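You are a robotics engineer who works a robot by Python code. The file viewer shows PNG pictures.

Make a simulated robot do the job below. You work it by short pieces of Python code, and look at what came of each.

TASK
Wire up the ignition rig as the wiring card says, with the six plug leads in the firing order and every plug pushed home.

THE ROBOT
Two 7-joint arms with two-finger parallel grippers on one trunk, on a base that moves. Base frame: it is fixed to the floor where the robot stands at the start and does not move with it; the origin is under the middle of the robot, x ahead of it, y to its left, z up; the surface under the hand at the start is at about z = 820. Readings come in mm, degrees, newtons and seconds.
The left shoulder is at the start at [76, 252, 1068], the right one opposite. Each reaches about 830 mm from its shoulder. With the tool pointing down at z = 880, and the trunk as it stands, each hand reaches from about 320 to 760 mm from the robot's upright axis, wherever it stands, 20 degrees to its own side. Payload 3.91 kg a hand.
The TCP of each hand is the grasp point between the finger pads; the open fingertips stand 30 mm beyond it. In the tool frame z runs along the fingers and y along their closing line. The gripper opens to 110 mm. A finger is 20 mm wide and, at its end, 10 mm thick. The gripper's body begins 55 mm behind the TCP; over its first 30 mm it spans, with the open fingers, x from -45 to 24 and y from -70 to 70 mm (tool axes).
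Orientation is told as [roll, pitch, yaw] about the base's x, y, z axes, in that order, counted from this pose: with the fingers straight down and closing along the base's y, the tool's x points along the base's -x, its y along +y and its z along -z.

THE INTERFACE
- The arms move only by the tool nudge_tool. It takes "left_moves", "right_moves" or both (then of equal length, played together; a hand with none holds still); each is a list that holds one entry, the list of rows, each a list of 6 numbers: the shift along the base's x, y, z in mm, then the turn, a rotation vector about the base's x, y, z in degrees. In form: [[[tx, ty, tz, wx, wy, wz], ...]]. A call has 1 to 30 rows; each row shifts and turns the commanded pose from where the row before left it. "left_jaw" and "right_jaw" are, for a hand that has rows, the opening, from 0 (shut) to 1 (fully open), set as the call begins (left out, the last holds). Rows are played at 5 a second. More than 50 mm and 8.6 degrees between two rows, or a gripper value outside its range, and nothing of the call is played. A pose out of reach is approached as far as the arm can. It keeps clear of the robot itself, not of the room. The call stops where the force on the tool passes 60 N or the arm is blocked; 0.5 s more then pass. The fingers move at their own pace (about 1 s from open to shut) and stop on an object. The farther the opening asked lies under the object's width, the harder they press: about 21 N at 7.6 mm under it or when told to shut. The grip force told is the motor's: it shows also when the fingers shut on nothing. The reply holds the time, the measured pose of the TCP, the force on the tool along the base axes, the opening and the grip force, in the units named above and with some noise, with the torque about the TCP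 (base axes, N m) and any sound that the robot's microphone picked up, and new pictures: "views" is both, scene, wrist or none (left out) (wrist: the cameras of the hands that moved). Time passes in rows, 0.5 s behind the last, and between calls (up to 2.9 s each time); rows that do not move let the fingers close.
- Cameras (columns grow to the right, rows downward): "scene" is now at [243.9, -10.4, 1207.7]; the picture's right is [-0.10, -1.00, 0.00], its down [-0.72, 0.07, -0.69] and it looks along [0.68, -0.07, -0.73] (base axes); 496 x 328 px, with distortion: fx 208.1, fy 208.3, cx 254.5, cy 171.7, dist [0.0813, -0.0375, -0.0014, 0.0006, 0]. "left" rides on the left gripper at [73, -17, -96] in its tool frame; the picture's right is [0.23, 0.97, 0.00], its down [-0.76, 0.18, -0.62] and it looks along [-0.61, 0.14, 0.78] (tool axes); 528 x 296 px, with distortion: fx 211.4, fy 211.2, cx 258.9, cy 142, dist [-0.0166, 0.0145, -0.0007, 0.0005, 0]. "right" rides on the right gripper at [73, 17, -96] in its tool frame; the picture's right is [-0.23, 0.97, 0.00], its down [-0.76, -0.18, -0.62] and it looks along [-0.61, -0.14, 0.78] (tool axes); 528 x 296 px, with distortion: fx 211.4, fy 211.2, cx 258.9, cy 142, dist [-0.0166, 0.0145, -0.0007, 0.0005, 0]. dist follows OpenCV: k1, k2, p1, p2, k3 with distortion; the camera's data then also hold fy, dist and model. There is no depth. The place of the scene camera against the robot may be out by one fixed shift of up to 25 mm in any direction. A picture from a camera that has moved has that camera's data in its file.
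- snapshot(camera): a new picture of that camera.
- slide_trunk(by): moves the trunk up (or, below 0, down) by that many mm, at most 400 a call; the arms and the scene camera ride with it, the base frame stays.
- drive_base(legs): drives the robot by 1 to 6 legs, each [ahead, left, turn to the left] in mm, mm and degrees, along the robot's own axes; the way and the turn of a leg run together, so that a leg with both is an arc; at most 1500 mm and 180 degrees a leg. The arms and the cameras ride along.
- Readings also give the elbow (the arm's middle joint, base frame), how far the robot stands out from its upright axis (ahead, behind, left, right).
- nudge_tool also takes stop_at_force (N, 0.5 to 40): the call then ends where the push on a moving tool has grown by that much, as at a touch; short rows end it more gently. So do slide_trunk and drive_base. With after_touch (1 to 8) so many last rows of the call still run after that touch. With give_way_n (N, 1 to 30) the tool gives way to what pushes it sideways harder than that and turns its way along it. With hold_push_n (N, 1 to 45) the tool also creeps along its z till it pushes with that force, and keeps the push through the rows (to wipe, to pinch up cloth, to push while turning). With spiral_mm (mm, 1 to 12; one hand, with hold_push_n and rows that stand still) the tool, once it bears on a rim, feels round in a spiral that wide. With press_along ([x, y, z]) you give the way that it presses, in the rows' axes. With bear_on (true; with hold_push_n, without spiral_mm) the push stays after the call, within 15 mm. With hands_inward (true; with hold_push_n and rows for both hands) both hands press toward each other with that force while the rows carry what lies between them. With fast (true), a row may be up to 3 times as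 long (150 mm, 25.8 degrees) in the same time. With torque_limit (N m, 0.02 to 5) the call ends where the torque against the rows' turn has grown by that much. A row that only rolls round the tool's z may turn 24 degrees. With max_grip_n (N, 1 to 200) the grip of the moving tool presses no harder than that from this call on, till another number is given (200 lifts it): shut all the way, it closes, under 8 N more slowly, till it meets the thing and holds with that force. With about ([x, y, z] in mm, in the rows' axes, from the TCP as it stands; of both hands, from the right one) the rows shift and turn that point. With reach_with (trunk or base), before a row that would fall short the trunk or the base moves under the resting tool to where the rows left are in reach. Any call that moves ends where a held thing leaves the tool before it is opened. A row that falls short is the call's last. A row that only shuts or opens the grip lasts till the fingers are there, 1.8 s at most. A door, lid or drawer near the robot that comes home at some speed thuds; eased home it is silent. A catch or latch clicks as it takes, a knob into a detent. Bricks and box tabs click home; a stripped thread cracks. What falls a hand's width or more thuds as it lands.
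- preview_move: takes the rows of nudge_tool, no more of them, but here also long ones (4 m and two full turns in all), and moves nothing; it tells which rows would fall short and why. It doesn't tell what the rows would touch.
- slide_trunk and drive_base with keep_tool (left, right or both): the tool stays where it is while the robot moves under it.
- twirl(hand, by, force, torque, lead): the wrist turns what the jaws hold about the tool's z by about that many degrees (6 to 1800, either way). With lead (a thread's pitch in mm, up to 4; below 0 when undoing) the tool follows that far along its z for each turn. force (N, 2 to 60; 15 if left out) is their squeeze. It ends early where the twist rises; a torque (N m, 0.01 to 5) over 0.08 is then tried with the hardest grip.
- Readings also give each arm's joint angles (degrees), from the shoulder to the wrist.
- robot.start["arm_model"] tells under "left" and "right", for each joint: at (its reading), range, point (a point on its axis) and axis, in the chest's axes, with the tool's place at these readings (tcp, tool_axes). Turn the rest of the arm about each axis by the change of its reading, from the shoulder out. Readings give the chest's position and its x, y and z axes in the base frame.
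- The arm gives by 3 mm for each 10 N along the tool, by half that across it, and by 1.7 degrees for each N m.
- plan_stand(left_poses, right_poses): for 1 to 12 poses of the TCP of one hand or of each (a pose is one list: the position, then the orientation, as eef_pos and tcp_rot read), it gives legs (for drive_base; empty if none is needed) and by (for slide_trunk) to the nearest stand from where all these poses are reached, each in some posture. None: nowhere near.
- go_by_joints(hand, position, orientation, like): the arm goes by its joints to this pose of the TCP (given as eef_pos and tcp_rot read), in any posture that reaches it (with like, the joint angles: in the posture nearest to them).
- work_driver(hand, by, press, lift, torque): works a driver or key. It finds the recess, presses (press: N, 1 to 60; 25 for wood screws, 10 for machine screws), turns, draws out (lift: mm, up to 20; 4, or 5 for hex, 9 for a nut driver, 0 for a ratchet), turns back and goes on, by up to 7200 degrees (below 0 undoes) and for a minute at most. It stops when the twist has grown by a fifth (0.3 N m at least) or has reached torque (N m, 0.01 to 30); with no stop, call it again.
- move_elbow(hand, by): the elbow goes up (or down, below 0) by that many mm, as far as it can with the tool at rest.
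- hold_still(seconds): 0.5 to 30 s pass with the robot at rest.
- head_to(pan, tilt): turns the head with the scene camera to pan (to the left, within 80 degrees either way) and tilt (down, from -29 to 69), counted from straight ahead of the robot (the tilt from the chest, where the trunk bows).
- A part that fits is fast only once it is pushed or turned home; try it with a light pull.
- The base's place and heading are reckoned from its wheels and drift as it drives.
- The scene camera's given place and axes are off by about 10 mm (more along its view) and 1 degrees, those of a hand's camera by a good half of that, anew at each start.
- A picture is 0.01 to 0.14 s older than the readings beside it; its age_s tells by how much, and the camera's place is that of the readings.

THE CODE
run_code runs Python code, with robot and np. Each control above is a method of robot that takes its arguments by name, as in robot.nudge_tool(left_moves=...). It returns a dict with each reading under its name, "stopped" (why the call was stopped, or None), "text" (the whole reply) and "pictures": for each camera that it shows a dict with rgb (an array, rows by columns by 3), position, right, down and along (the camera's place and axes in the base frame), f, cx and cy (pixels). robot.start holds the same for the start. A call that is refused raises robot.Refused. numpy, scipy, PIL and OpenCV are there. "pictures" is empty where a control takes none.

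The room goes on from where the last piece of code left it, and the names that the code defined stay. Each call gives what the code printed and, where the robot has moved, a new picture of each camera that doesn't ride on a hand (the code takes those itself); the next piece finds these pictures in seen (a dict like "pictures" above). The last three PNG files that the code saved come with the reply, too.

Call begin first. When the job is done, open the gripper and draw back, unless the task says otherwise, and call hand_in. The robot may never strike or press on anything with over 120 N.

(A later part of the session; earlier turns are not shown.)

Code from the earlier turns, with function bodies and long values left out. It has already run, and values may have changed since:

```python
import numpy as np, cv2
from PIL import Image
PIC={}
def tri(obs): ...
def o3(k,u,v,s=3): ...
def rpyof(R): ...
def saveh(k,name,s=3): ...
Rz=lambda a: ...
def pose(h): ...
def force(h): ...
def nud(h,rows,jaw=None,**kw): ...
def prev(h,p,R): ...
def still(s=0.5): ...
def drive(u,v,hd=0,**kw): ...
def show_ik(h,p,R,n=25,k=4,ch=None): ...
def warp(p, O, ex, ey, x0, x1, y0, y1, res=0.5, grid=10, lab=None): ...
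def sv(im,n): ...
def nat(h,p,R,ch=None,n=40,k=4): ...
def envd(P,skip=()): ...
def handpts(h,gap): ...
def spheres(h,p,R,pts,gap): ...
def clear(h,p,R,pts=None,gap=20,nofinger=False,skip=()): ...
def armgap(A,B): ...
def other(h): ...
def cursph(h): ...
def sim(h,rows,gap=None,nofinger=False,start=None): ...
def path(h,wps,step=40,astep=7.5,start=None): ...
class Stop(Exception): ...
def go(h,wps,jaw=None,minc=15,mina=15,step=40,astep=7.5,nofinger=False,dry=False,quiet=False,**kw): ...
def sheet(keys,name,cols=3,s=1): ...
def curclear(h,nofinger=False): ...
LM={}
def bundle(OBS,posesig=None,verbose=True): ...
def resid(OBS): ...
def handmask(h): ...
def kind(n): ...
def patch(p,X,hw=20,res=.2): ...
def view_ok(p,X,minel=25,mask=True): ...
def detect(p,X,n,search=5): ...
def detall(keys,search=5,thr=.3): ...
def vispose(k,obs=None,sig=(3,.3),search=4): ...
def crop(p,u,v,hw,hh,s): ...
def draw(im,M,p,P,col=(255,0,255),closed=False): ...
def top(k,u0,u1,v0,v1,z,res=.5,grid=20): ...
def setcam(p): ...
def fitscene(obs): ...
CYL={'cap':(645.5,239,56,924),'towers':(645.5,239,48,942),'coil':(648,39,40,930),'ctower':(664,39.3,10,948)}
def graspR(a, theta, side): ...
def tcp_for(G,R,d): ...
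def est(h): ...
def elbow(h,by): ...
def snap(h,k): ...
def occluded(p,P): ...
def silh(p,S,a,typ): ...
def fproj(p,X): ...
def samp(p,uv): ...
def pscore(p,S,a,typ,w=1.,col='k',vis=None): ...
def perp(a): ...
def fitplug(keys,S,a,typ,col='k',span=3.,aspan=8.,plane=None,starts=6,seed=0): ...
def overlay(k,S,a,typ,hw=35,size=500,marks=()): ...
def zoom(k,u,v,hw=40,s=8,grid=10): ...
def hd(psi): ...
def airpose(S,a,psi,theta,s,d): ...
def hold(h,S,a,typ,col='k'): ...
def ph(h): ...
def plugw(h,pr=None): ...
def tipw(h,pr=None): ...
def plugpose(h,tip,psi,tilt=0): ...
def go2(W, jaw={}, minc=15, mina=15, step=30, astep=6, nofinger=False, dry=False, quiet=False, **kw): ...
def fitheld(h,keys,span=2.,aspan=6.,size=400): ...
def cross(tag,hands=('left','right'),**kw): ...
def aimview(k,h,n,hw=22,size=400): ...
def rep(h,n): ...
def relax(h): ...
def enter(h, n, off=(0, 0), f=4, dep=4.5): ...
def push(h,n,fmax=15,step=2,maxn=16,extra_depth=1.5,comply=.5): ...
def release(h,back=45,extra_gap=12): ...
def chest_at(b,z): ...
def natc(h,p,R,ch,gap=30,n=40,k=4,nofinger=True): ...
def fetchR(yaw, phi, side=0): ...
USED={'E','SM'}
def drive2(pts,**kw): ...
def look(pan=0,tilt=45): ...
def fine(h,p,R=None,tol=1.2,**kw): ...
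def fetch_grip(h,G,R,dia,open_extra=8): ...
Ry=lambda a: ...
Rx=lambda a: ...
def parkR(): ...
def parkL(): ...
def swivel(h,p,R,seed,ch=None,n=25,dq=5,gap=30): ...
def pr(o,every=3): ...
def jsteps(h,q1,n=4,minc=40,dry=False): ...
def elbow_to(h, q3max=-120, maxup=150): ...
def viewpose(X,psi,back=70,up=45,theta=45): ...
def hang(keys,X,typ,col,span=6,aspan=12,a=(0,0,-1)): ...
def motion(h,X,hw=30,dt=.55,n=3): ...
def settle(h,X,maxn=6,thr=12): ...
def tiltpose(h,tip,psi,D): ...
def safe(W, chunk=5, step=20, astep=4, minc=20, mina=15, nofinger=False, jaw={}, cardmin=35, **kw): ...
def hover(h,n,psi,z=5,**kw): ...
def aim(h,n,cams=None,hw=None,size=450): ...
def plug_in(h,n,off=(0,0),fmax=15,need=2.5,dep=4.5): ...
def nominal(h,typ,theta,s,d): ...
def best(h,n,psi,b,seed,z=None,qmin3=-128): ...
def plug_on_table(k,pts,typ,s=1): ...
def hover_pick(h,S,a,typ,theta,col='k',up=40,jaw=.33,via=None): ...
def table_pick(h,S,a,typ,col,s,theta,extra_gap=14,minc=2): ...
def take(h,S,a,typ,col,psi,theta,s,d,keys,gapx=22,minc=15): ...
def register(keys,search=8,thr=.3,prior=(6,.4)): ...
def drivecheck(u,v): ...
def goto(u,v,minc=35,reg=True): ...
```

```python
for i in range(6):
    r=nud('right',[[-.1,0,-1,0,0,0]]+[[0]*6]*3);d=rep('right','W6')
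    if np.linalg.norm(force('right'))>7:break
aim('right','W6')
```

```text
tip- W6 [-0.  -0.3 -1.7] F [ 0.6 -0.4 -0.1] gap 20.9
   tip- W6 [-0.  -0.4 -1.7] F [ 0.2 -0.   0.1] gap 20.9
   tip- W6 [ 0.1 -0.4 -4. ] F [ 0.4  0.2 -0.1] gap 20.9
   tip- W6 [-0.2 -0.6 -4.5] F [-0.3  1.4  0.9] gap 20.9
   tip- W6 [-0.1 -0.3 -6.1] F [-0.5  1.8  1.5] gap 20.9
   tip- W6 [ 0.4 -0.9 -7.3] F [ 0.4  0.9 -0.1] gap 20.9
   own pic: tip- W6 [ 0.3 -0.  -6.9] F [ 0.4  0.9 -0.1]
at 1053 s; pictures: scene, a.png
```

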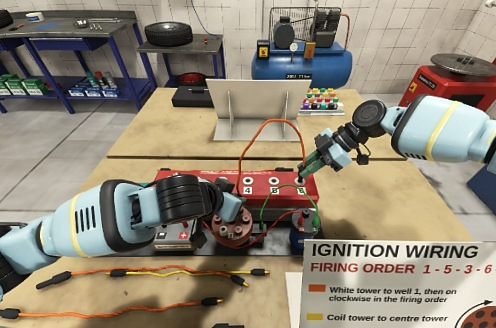

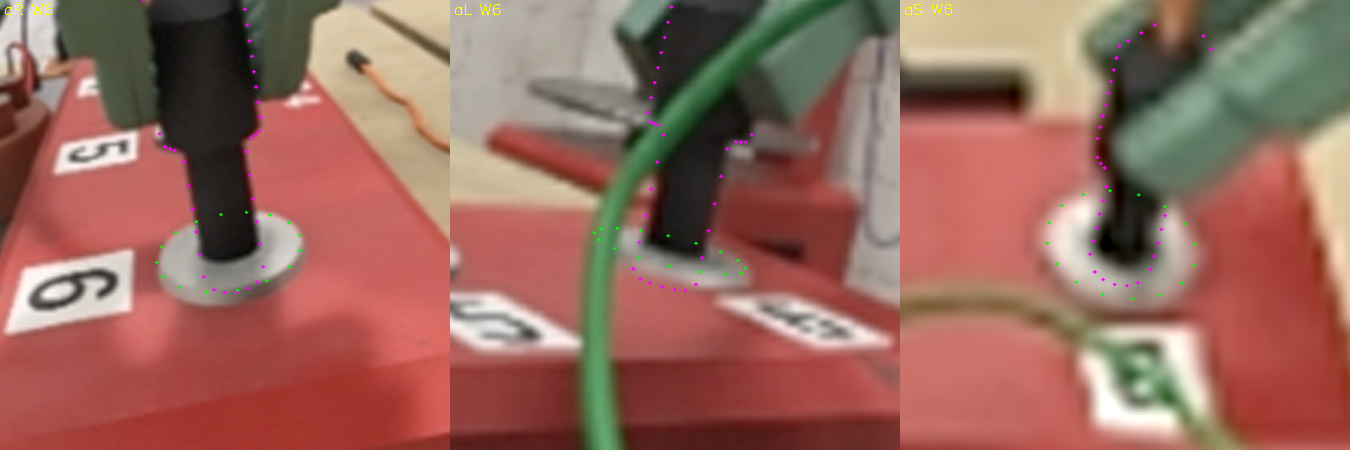

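```python
s=push('right','W6',fmax=15,maxn=20,extra_depth=6);print(s,curclear('right',True))
aim('right','W6')
```

```text
tip- W6 [ 0.1  0.1 -8.9] F [-0.4  0.6  0.5] gap 20.9
   tip- W6 [ -0.3  -1.1 -10.3] F [1.8 1.5 0.7] gap 20.9
   tip- W6 [ -0.6  -0.2 -11.3] F [1.2 0.1 2.3] gap 20.9
   tip- W6 [ -0.1  -0.8 -12.3] F [-0.8  1.   4. ] gap 20.9
   tip- W6 [ -0.2   0.2 -15.1] F [ 0.3 -0.4  3.1] gap 20.9
   tip- W6 [  0.2  -0.4 -17.3] F [ 0.7 -0.3  3.4] gap 20.9
   tip- W6 [ -0.4  -0.1 -18. ] F [0.6 0.4 4.3] gap 20.9
   tip- W6 [  0.1  -0.5 -19.1] F [-0.9 -0.4  8. ] gap 20.9
   tip- W6 [  0.2  -0.4 -20.1] F [ 0.3 -0.8 10.3] gap 20.9
   tip- W6 [ -0.1   0.4 -20.2] F [-0.9  0.1 12.8] gap 20.9
   tip- W6 [ -0.3   0.3 -20.5] F [-1.5 -0.9 14.5] gap 20.9
   tip- W6 [ -0.    0.2 -24.7] F [ 1.2  0.1 11.5] gap 20.9
   tip- W6 [ -0.4   0.2 -27.1] F [-0.7  0.6 12.2] gap 20.9
   tip- W6 [ -0.1   0.7 -27.7] F [-0.1 -0.8 11.8] gap 20.9
   tip- W6 [ -0.2   0.2 -29.1] F [-1.4  0.5 12. ] gap 20.9
   tip- W6 [  0.6   0.8 -31.3] F [ 1.2  0.  11.4] gap 20.9
   >> heard: snap
   tip- W6 [ -0.5   0.5 -33.1] F [-1.8 -1.5 12.2] gap 20.9
   tip- W6 [ -0.2   0.6 -32.9] F [-0.3 -0.5 17. ] gap 20.9
True (20.4, 'body', 'greenarch')
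   own pic: tip- W6 [ -0.1   0.4 -33.5] F [-0.3 -0.5 17. ]
at 1073 s; pictures: scene, a.png
```

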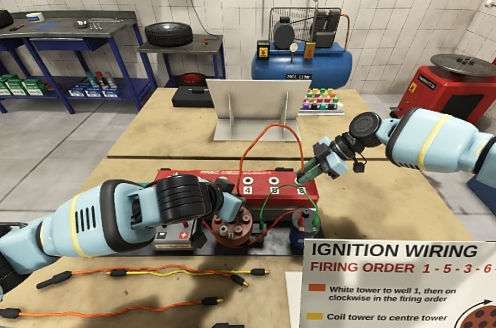

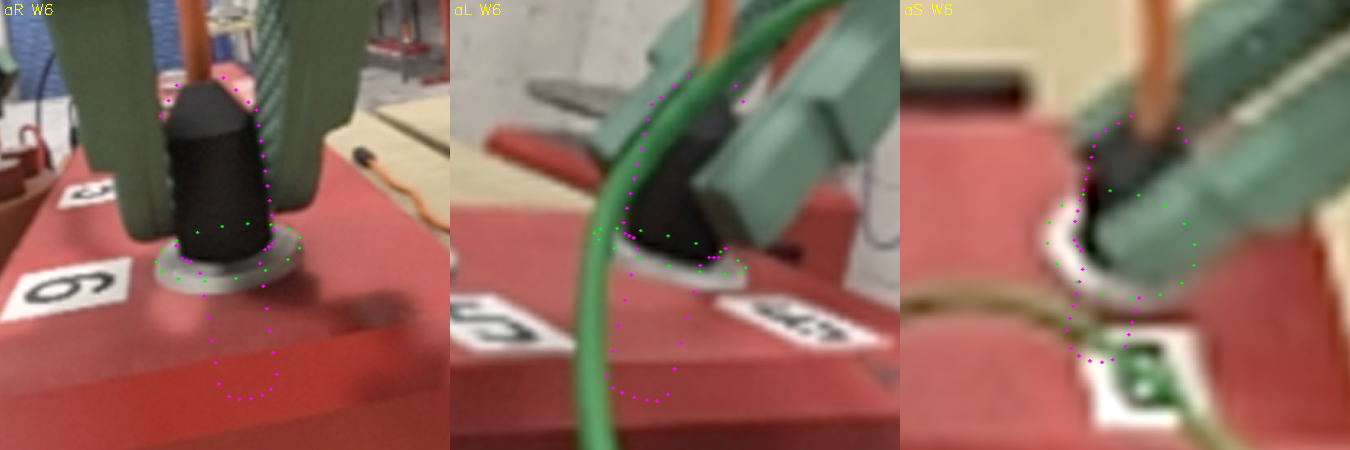

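```python
nud('right',[[0,0,-1.2,0,0,0]]+[[0]*6]*3);rep('right','W6');relax('right');USED.add('W6')
d=enter('left','T6',(-.2,-.4),dep=5)
aim('left','T6',cams=('left','right'))
```

```text
tip- W6 [ -0.6   0.5 -33. ] F [ 0.7 -0.4 17.9] gap 20.9
   relaxed F [0.8 2.8 4. ]
   tip- T6 [-0.2 -0.4  1.9] F [ 0.6  0.6 -0.8] gap 15.4
   tip- T6 [ 0.6 -0.6 -4.5] F [1.7 1.7 1. ] gap 15.4
   own pic: tip- T6 [ 0.8 -1.2 -5. ] F [1.7 1.7 1. ]
at 1079 s; pictures: scene, a.png
```

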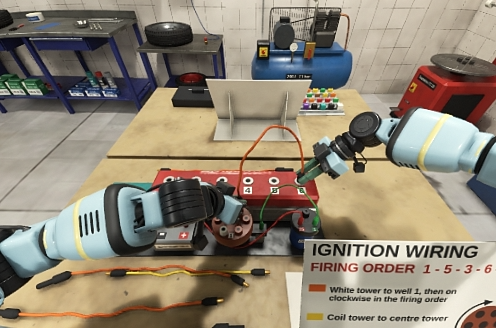

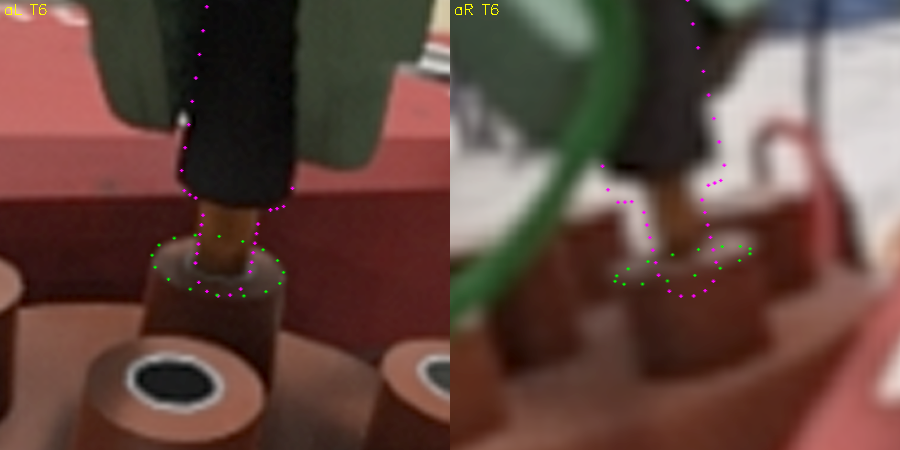

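```python
s=push('left','T6',fmax=17,maxn=16,extra_depth=3);print(s,curclear('left',True))
aim('left','T6',cams=('left','right'))
```

```text
tip- T6 [ 0.3  0.1 -4.8] F [1.9 2.2 3.9] gap 15.4
   tip- T6 [ 0.7 -0.3 -6.1] F [1.1 3.5 6.5] gap 15.4
   tip- T6 [ 0.1 -0.4 -8.9] F [-1.4  3.6  3.6] gap 15.4
   tip- T6 [  0.   -0.  -10.3] F [-0.1  1.9  4.6] gap 15.4
   tip- T6 [ -0.2  -0.3 -10.2] F [-1.   1.7  7.4] gap 15.4
   tip- T6 [ -1.1  -0.3 -10.9] F [ 0.6  2.3 10.6] gap 15.4
   tip- T6 [  1.2  -1.6 -11.2] F [ 0.7  0.8 14.7] gap 15.4
   tip- T6 [  1.4  -0.3 -15.1] F [-0.3  1.  12.2] gap 15.4
   >> heard: snap
   tip- T6 [  1.2  -0.1 -16.3] F [ 0.2  2.6 11.3] gap 15.4
   tip- T6 [  1.4   0.  -16.4] F [-0.3  2.8 16.6] gap 15.4
   tip- T6 [  1.5  -0.1 -16.5] F [-0.8  3.7 20. ] gap 15.4
True (30.0, 'body', 'greenarch')
   own pic: tip- T6 [  1.   -0.4 -16.2] F [-0.8  3.7 20. ]
at 1092 s; pictures: scene, a.png
```

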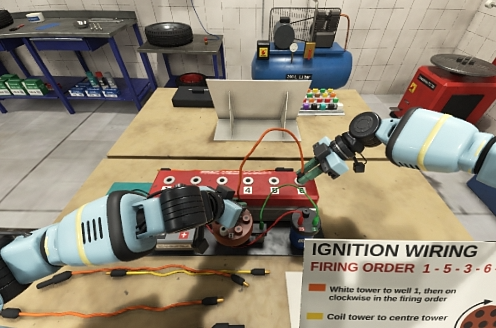

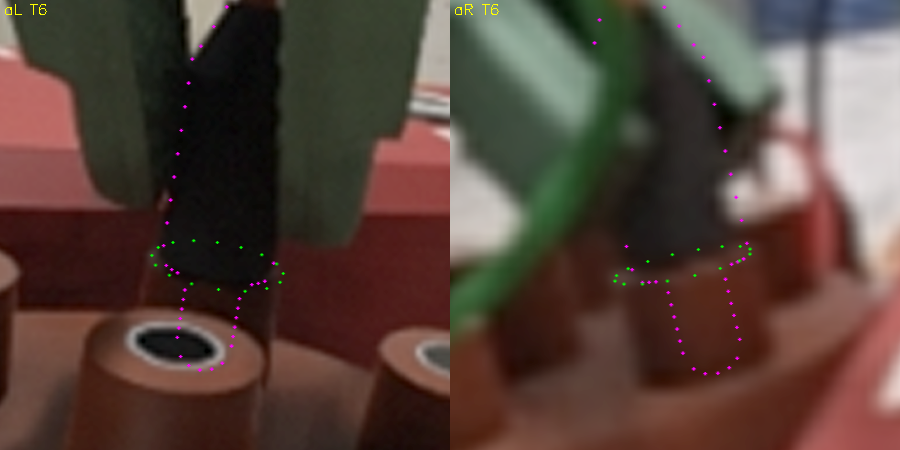

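```python
USED.add('T6')
release('left',back=50,extra_gap=10);release('right',back=50,extra_gap=14)
pL,RL=pose('left');pR,RR=pose('right')
safe([{'left':(pL+[-50,45,70],RL),'right':(pR+[-10,-50,110],RR)}],step=25,chunk=8)
still(1);snap('scene','s');saveh('s','a.png',2);snap('left','aL');saveh('aL','b.png',2)
```

```text
relaxed F [ 3.5 -2.7  5.7]
left pos [ 634.9  251.  1007.6] rot [ -0.1 -43.5 -34.9] F [ 0.3 -0.2  0. ] gap 25.7 gf 0.0 q [ 60  42 -68 131  32 -73  47] stopped None
   relaxed F [1.7 2.2 1.2]
right pos [ 777.9   -7.1 1020. ] rot [ -0.2 -40.7  94.8] F [-0.4  0.1 -0.4] gap 35.4 gf 0.0 q [ 96  37 -99  70 132 -63 -77] stopped None
  sim {'left': {'clear': (50.6, 'finger', 'towers'), 'err': 17.5, 'mg': 1, 'q': [68, 51, -64, 143, 46, -77, 50]}, 'right': {'clear': (56.6, 'finger', 'greenarch'), 'err': 0.0, 'mg': 30, 'q': [107, 44, -97, 73, 134, -75, -73]}} arms (244.7, 'finger', 'finger') span 371
Traceback (most recent call last):
  File "code135", line 4, in <module>
    safe([{'left':(pL+[-50,45,70],RL),'right':(pR+[-10,-50,110],RR)}],step=25,chunk=8)
    ~~~~^^^^^^^^^^^^^^^^^^^^^^^^^^^^^^^^^^^^^^^^^^^^^^^^^^^^^^^^^^^^^^^^^^^^^^^^^^^^^^
  File "code89", line 16, in safe
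    if len(w)==2:go2([w],jaw=jaw,step=step,astep=astep,minc=minc,mina=mina,nofinger=nofinger,quiet=True,**kw)
                 ~~~^^^^^^^^^^^^^^^^^^^^^^^^^^^^^^^^^^^^^^^^^^^^^^^^^^^^^^^^^^^^^^^^^^^^^^^^^^^^^^^^^^^^^^^^^
  File "code41", line 32, in go2
    if bad:raise Stop('clearance')
           ^^^^^^^^^^^^^^^^^^^^^^^
Stop: clearance
at 1105 s; pictures: scene
```

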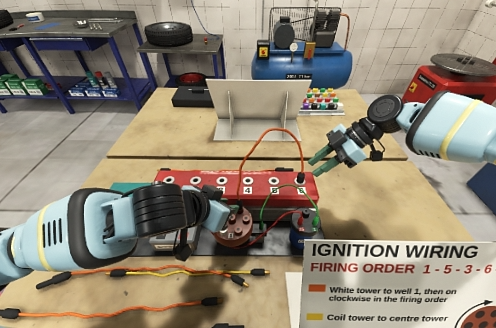

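```python
pL,RL=pose('left');pR,RR=pose('right')
safe([{'left':(pL+[0,45,75],RL),'right':(pR+[-10,-60,120],RR)}],step=25,chunk=8)
safe([{'left':parkL(),'right':parkR()}],step=30,astep=6,chunk=8)
still(1);snap('scene','s');saveh('s','a.png',2)
```

```text
left pos [ 635.2  294.3 1082.3] rot [ -0.1 -43.5 -34.9] F [0.5 0.5 0.9] gap 25.7 gf 0.0 q [ 67  49 -59 137  48 -76  44] stopped None
      (109.9, 'body', 'blackarch')
right pos [ 767.3  -68.3 1139.2] rot [ -0.1 -40.7  94.7] F [ 0.1 -0.3  0.1] gap 35.4 gf 0.1 q [108  45 -98  72 135 -76 -74] stopped None
      (127.4, 'upper', 'card')
left pos [ 724.6  541.8 1249.9] rot [ -0.2 -49.9 -29.9] F [ 0.6 -1.  -0.5] gap 25.7 gf 0.1 q [ 78  74 -42 108  91 -68   3] stopped None
      (234.3, 'cam', 'blackarch')
right pos [ 726.5 -199.9 1298.9] rot [  0.5 -49.8  24.6] F [ 0.1 -0.5 -0.2] gap 35.4 gf 0.1 q [ 139   73 -107  105  100  -58    8] stopped None
      (210.5, 'cam', 'card')
at 1112 s; pictures: scene, a.png
```

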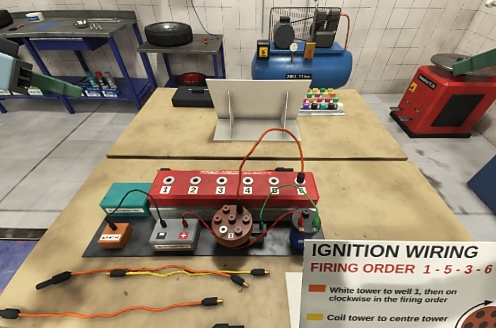

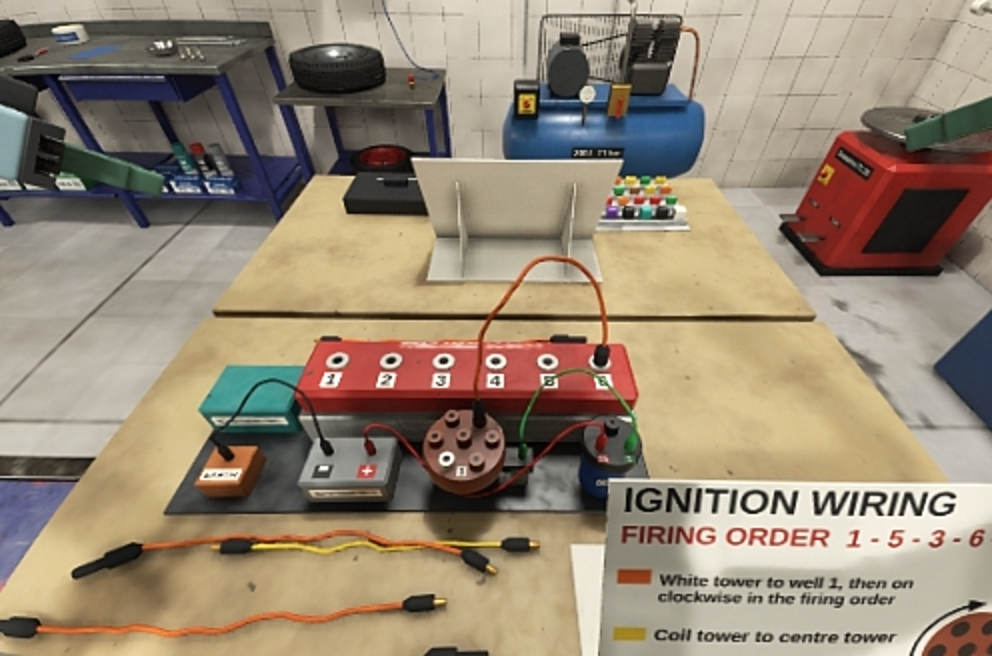

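```python
ARCH={};IGN=set()
def mkarch(n1,n2,L=413,top=39,lean=(0,0)):
    A=LM[n1]+[0,0,top];B=LM[n2]+[0,0,top];t=np.linspace(0,1,50)[:,None]
    for H in np.arange(20,500,3.):
        u=np.array([lean[0],lean[1],1.]);P=(1-t)**3*A+3*(1-t)**2*t*(A+u*H)+3*(1-t)*t**2*(B+u*H)+t**3*B
        if np.linalg.norm(np.diff(P,axis=0),axis=1).sum()>L:break
    return P
if '_envd0' not in globals():_envd0=envd
def envd(P,skip=()):
    D=_envd0(P,tuple(skip)+tuple(IGN));P=np.atleast_2d(P)
    for k,C in ARCH.items():
        if k in IGN or k in skip:continue
        D[k]=np.linalg.norm(P[:,None]-C[None],axis=2).min(1)-3.5
    return D
def addlead(name,n1,n2,L=413):
    ARCH[name]=mkarch(n1,n2,L)
    for n in(n1,n2):USED.add(n);CYL['p'+n]=(LM[n][0],LM[n][1],11 if kind(n)=='W' else 8,LM[n][2]+36)
def showarch(key,fn='a.png',scale=2):
    p=setcam(PIC[key]);im=cv2.resize(p['rgb'],None,fx=scale,fy=scale,interpolation=cv2.INTER_CUBIC)
    for C in ARCH.values():
        for u,v in fproj(p,C[::2]):cv2.circle(im,(int((u+.5)*scale),int((v+.5)*scale)),1,(0,0,255),-1)
    Image.fromarray(im).save(fn)
addlead('a6','T6','W6');print(ARCH['a6'][:,2].max())
showarch('s','b.png')
goto(110,370)
showarch('s','c.png')
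sv(top('s',330,620,100,820,828,.6),'a.png') if False else None
```

```text
1139.6276038036415
  drive clear (194.2, 'finger', 'a6', 'right')
base [113.8 375.1  -0.7] None
register [-0.03, 1.25, -0.96] n {'s': 6} pic corr [[0.0, -0.0, -0.2]] base [115.  374.3  -0.8]
at 1115 s; pictures: scene, b.png, c.png
```

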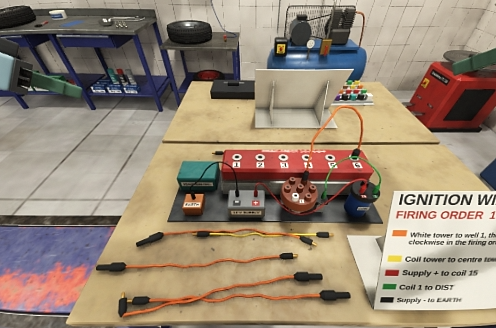

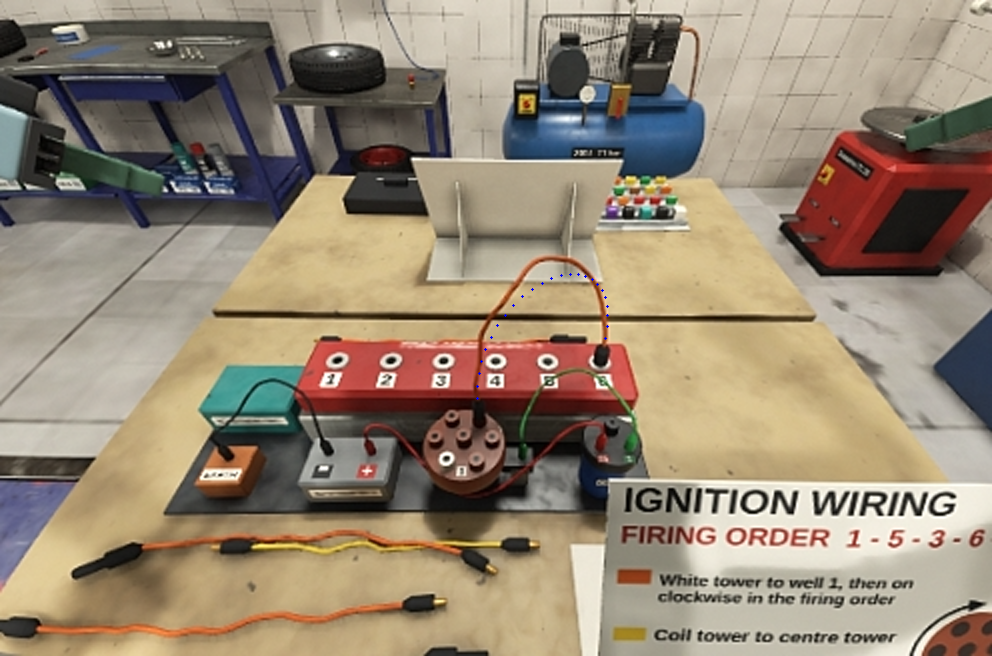

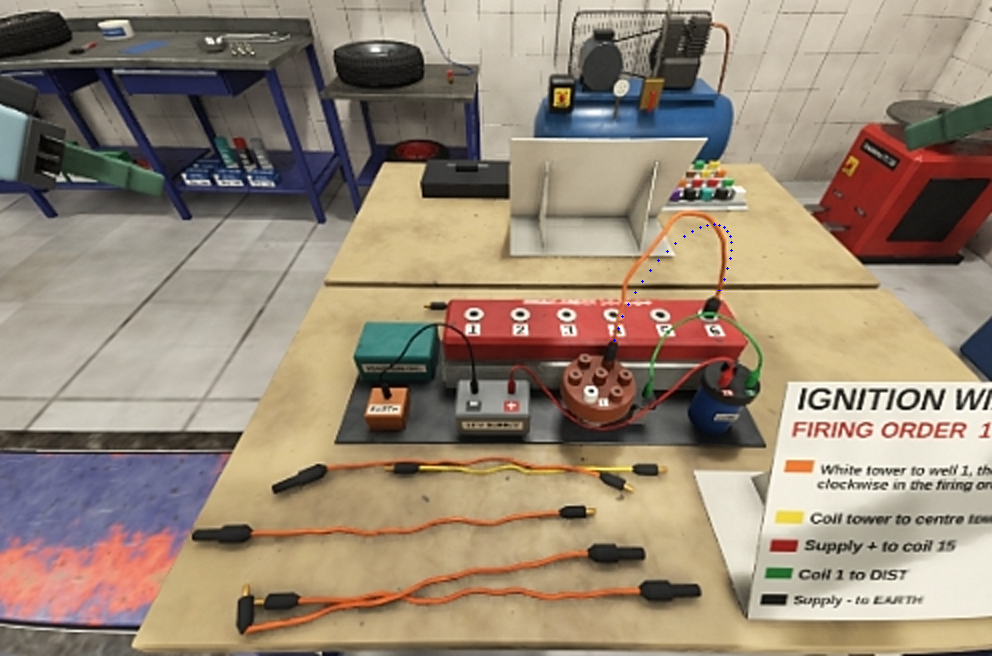

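```python
S,a=plug_on_table('s',[(273,489),(328,467)],'boot',2);print(S,a)
S,a=fitplug(['s'],S,a,'boot','k',span=4,aspan=6,plane=np.array([0,0,1.]));print(S,a)
for th in (45,50):
    R=graspR(a,th,[0,0,1]);p=tcp_for(S-12*a+[0,0,40],R,0);print(th,p,rpyof(R))
    go('left',[(p+[0,0,90],R),(p,R),(p-[0,0,45],R)],dry=True,nofinger=True,step=35,astep=7)
    natc('left',p-[0,0,45],R,None,k=3)
sv(overlay('s',S,a,'boot',size=500,hw=60),'a.png')
```

```text
[531.4 686.5 831. ] [-0.5  0.9  0. ]
[530.9 686.  831. ] [-0.5  0.9  0. ]
45 [546.3 656.6 892.2] [  0.   45.  -62.4]
  sim left {'clear': (-15.5, 'wrist', 'blackarch'), 'arms': (368.0, 'upper', 'upper'), 'err': 0.2, 'mg': 1, 'q': array([  84,   23, -114,   71,   78, -102,   -8])}
   left 8 [78, 25, -103, 71, 70, -107, -9] elbow [ 420.  734. 1127.] (-15.5, 'wrist', 'blackarch')
   left 4 [74, 26, -96, 71, 63, -111, -11] elbow [ 411.  737. 1110.] (-15.5, 'wrist', 'blackarch')
   left 3 [74, 26, -95, 71, 63, -112, -11] elbow [ 410.  737. 1109.] (-15.5, 'wrist', 'blackarch')
50 [545.4 658.3 894. ] [  0.   40.  -62.4]
  sim left {'clear': (-9.0, 'wrist', 'blackarch'), 'arms': (368.0, 'upper', 'upper'), 'err': 0.1, 'mg': 1, 'q': array([  82,   28, -108,   76,   74, -101,   -7])}
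   left 7 [75, 29, -95, 76, 64, -108, -10] elbow [ 406.  755. 1116.] (-9.0, 'wrist', 'blackarch')
   left 7 [74, 29, -94, 76, 64, -108, -10] elbow [ 405.  755. 1114.] (-9.0, 'wrist', 'blackarch')
   left 5 [72, 29, -91, 76, 61, -110, -11] elbow [ 401.  756. 1107.] (-9.0, 'wrist', 'blackarch')
at 1115 s; pictures: a.png
```

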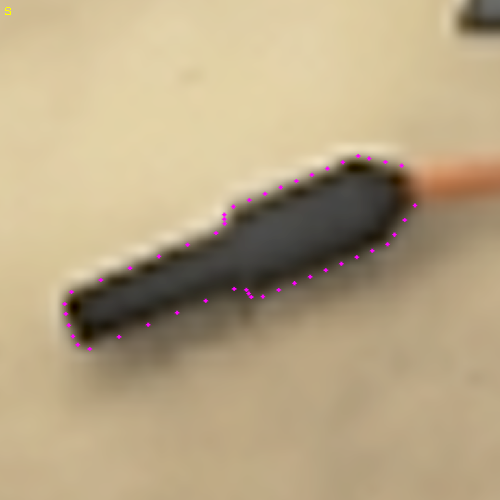

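```python
S0,a0=S.copy(),a.copy();G=S0-19*a0
for ang in (0,7,12):
  for th in (46,50):
    a1=Rz(ang)@np.array([0,1.,0]);S1=G+19*a1
    R=graspR(a1,th,[0,0,1]);p=tcp_for(S1-12*a1+[0,0,40],R,0);print(ang,th,p,rpyof(R))
    go('left',[(p+[0,0,90],R),(p,R),(p-[0,0,45],R)],dry=True,nofinger=True,step=35,astep=7)
```

```text
0 46 [539.7 655.3 892.6] [  0.  44. -90.]
  sim left {'clear': (7.5, 'body', 'earth'), 'arms': (368.0, 'upper', 'upper'), 'err': 0.2, 'mg': 1, 'q': array([  82,   29, -112,   89,   58, -101,  -19])}
0 50 [539.7 656.9 894. ] [  0.  40. -90.]
  sim left {'clear': (11.3, 'body', 'earth'), 'arms': (368.0, 'upper', 'upper'), 'err': 0.2, 'mg': 1, 'q': array([  80,   32, -107,   91,   56, -101,  -21])}
7 46 [541.4 655.4 892.6] [  0.  44. -83.]
  sim left {'clear': (4.1, 'body', 'earth'), 'arms': (368.0, 'upper', 'upper'), 'err': 0.4, 'mg': 1, 'q': array([  83,   27, -113,   85,   63, -101,  -15])}
7 50 [541.2 657.  894. ] [  0.  40. -83.]
  sim left {'clear': (9.8, 'body', 'earth'), 'arms': (368.0, 'upper', 'upper'), 'err': 0.0, 'mg': 1, 'q': array([  81,   31, -108,   87,   61, -101,  -17])}
12 46 [542.6 655.6 892.6] [  0.  44. -78.]
  sim left {'clear': (7.7, 'body', 'earth'), 'arms': (368.0, 'upper', 'upper'), 'err': 0.0, 'mg': 1, 'q': array([  83,   26, -113,   82,   67, -101,  -13])}
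12 50 [542.3 657.1 894. ] [  0.  40. -78.]
  sim left {'clear': (13.5, 'body', 'earth'), 'arms': (368.0, 'upper', 'upper'), 'err': 0.0, 'mg': 1, 'q': array([  81,   30, -108,   85,   64, -101,  -15])}
at 1115 s; pictures: none, as the robot has not moved
```

```python
a1=Rz(12)@np.array([0,1.,0]);S1=G+19*a1;R=graspR(a1,50,[0,0,1]);p=tcp_for(S1-12*a1+[0,0,40],R,0)
safe([{'left':((520,700,1120),(0,0,-60))},{'left':(p+[-15,0,70],R)},{'left':(p,R)}],jaw={'left':.42},nofinger=True,step=30,astep=6,chunk=8,minc=15)
still();snap('left','k1')
S,a=fitplug(['k1'],S0,a0,'boot','k',span=4,aspan=6,plane=np.array([0,0,1.]));print(S,np.round(a,3).tolist())
sv(overlay('k1',S,a,'boot',size=600,hw=60),'a.png');saveh('k1','b.png',2)
```

```text
left pos [542.3 657.4 895.4] rot [ -0.2  39.9 -77.8] F [-0.7 -0.3  0.1] gap 46.5 gf 0.1 q [  93   30 -116   91   74 -100  -12] stopped None
      (16.1, 'body', 'blackarch')
[532.1 687.1 831. ] [-0.464, 0.886, 0.0]
at 1122 s; pictures: scene, a.png, b.png
```

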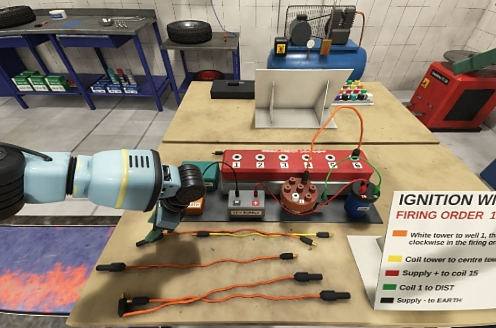

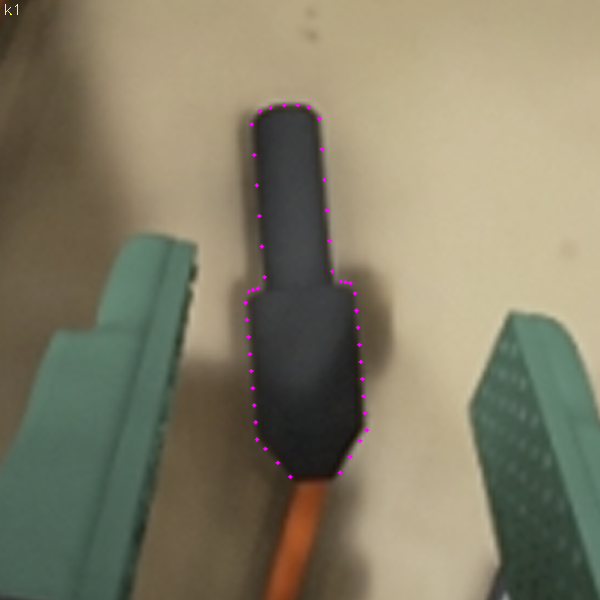

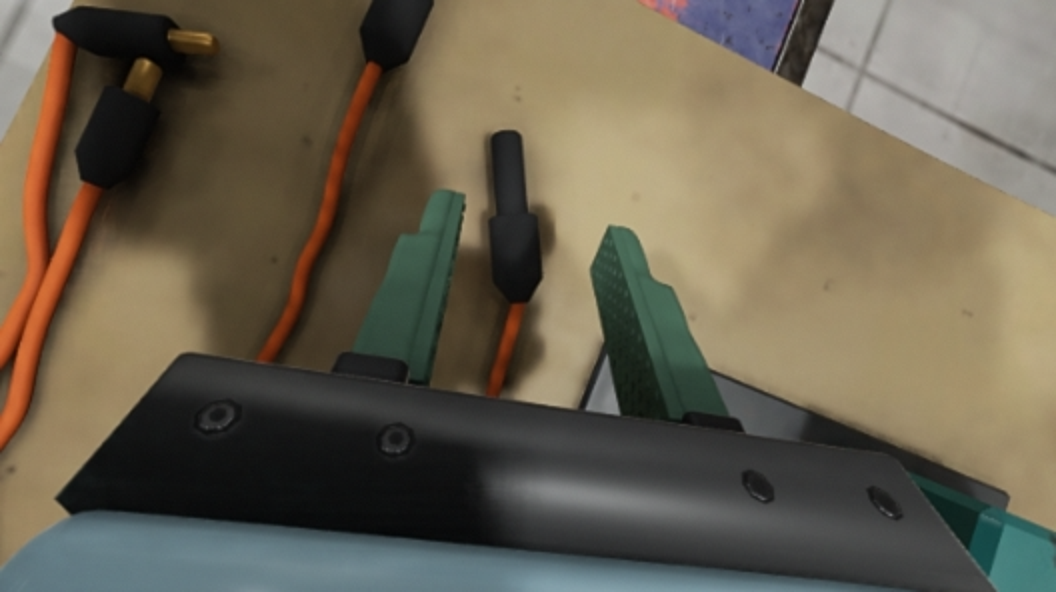

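```python
G=S-18*a;S1=G+18*a1
table_pick('left',S1,a1,'boot','k',18,50,extra_gap=18,minc=5)
still();snap('left','k2');sv(fitheld('left',['k2']),'a.png');saveh('k2','b.png',2)
```

```text
>> stopped in row 6 (left hand): the force on the tool changed by as much as was asked; the commanded pose now lies on the row's line, as far along as the tool got
   at [ 0.4 -0.7  0.1]
left pos [544.3 655.2 849.2] rot [ -0.3  40.  -78.4] F [ 0.  -0.4  0. ] gap 20.6 gf 20.9 q [  87   27 -117   84   71  -96  -13] stopped None
  held left boot S [14.2  0.  36.3] theta 50.0
  held left boot S [14.8 -0.  36.5] theta 53.2
at 1128 s; pictures: scene, a.png, b.png
```

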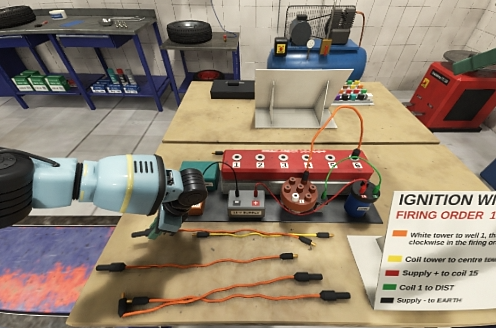

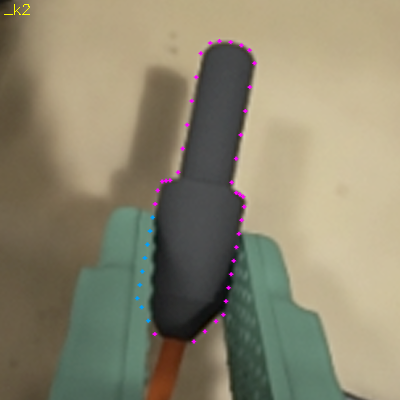

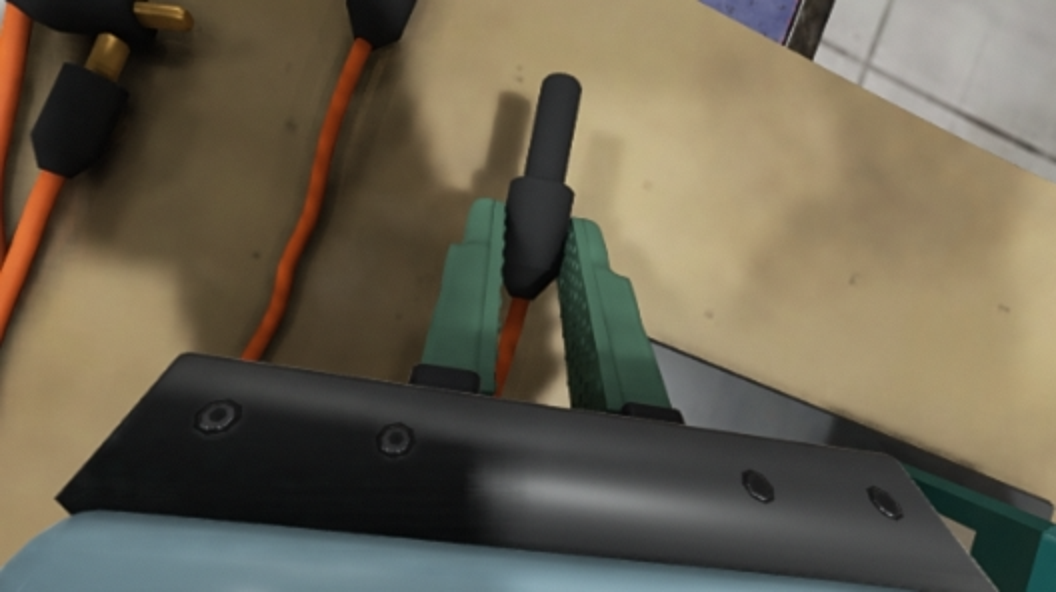

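```python
def liftL(u=505):
    p,R=pose('left')
    safe([{'left':((u+10,min(p[1]-10,650),960),(0,25,-82))},{'left':((u,590,1080),(0,-2,-85))},{'left':((u-15,545,1220),(0,-25,-85))}],step=20,astep=4,chunk=8,nofinger=True,minc=10)
    go('left',[((480,535,1335),(0,-30,-85))],step=10,astep=3)
liftL()
snap('scene','s');saveh('s','a.png',2)
X=np.array([510,425,965.]);p,R=viewpose(X,65,theta=42)
safe([{'right':((520,180,1200),(0,-45,50))},{'right':(p+[-10,-30,40],R)},{'right':(p,R)}],jaw={'right':.36},step=30,astep=6,chunk=8)
settle('right',X)
snap('scene','h2');snap('right','h1')
saveh('h2','b.png',2);saveh('h1','c.png',2)
```

```text
left pos [ 493.2  546.1 1220.5] rot [ -0.2 -24.9 -84.8] F [ 0.1 -0.6 -1. ] gap 20.8 gf 21.5 q [113  56 -78 118 115 -82 -19] stopped None
      (269.3, 'body', 'blackarch')
left pos [ 480.8  533.8 1334.2] rot [ -0.2 -29.8 -85. ] F [-0.   0.5  0.3] gap 20.8 gf 20.6 q [122  51 -72 108 126 -89 -16] stopped None
right pos [ 474.7  348.7 1025.4] rot [ -0.  -41.9  65. ] F [ 0.1 -0.4  1. ] gap 39.7 gf 0.1 q [ 104   37 -112  130   50  -39   46] stopped None
      (101.2, 'fore', 'card')
  motion [6.2, 8.8] 3
at 1158 s; pictures: scene, a.png, b.png, c.png
```

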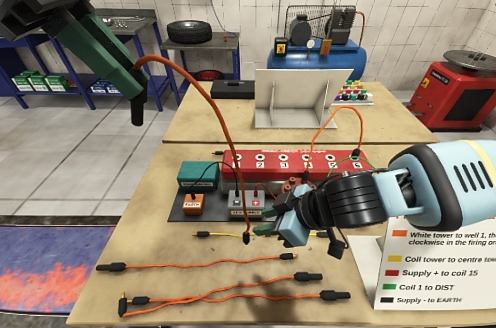

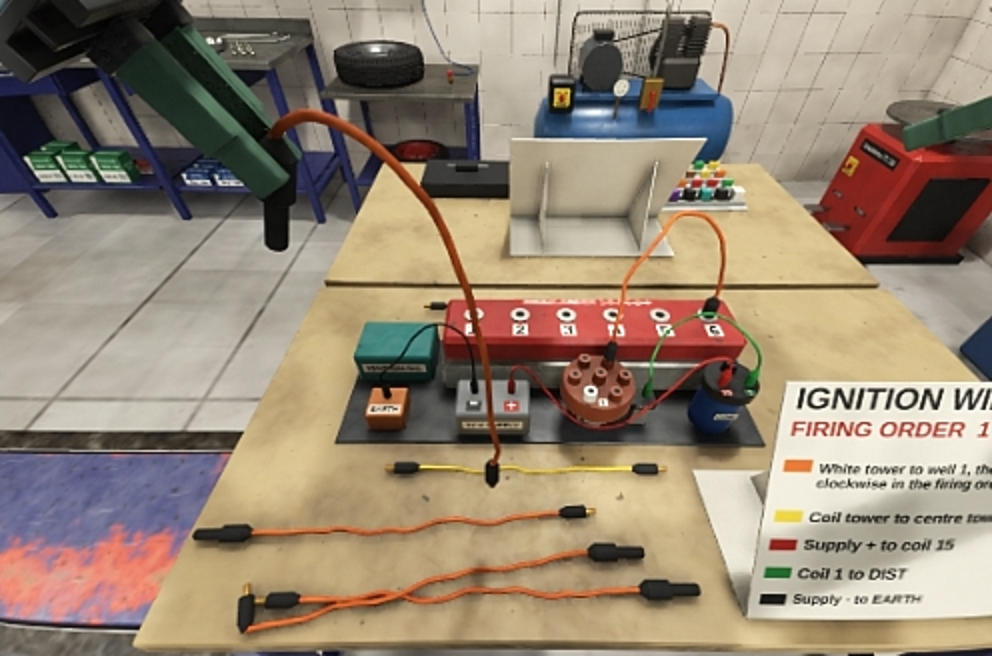

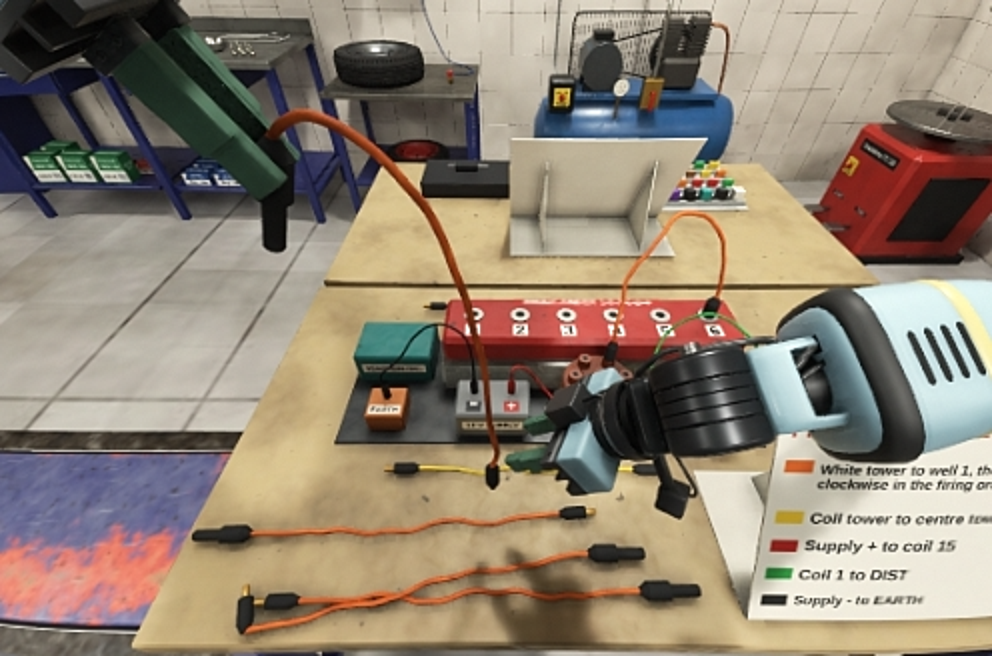

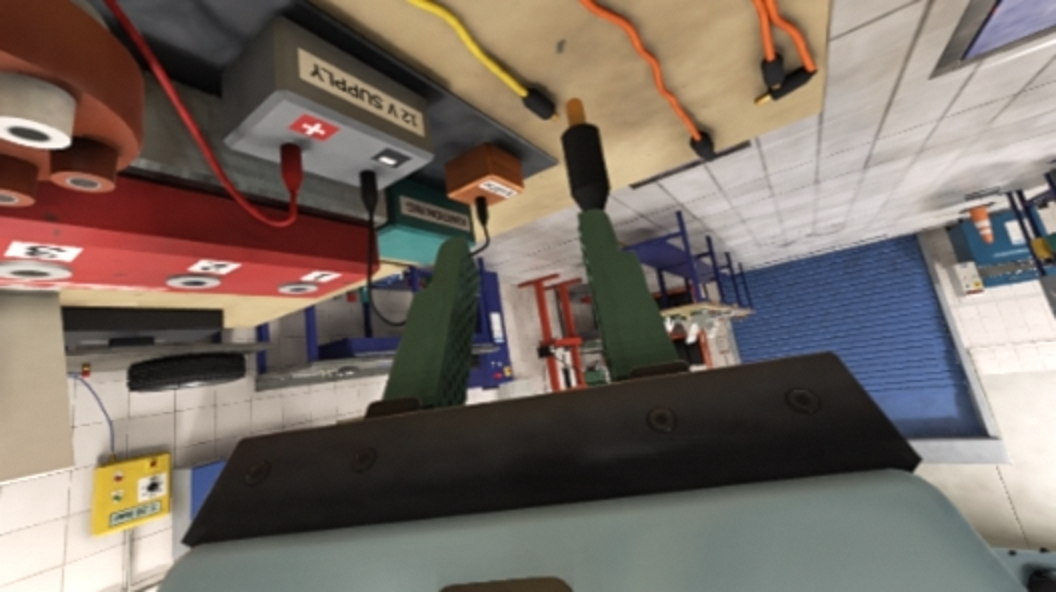

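```python
X,e=tri([o3('h2',492,474,2),o3('h1',585,162,2)]);print(X,e)
S,a=hang(['h1','h2'],X,'tow','k',span=3);Image.open('a.png').save('c.png')
take('right',S,a,'tow','k',65,42,19,7,['h1','h2'],minc=20)
```

```text
[466.4 397.7 966. ] [0.6, 0.6]
  plug S [466.  397.9 951.8] a [-0.006, 0.01, -1.0]
  plug S [466.2 398.  951.7] a [-0.005, 0.016, -1.0]
right pos [461.2 384.3 989.1] rot [  0.7 -42.8  64.7] F [0.1 1.2 0.6] gap 15.7 gf 21.0 q [  95   31 -110  127   40  -42   52] stopped None
  held right tow S [14.4  0.  37.2] theta 42.1
at 1164 s; pictures: scene, c.png, a.png, b.png
```

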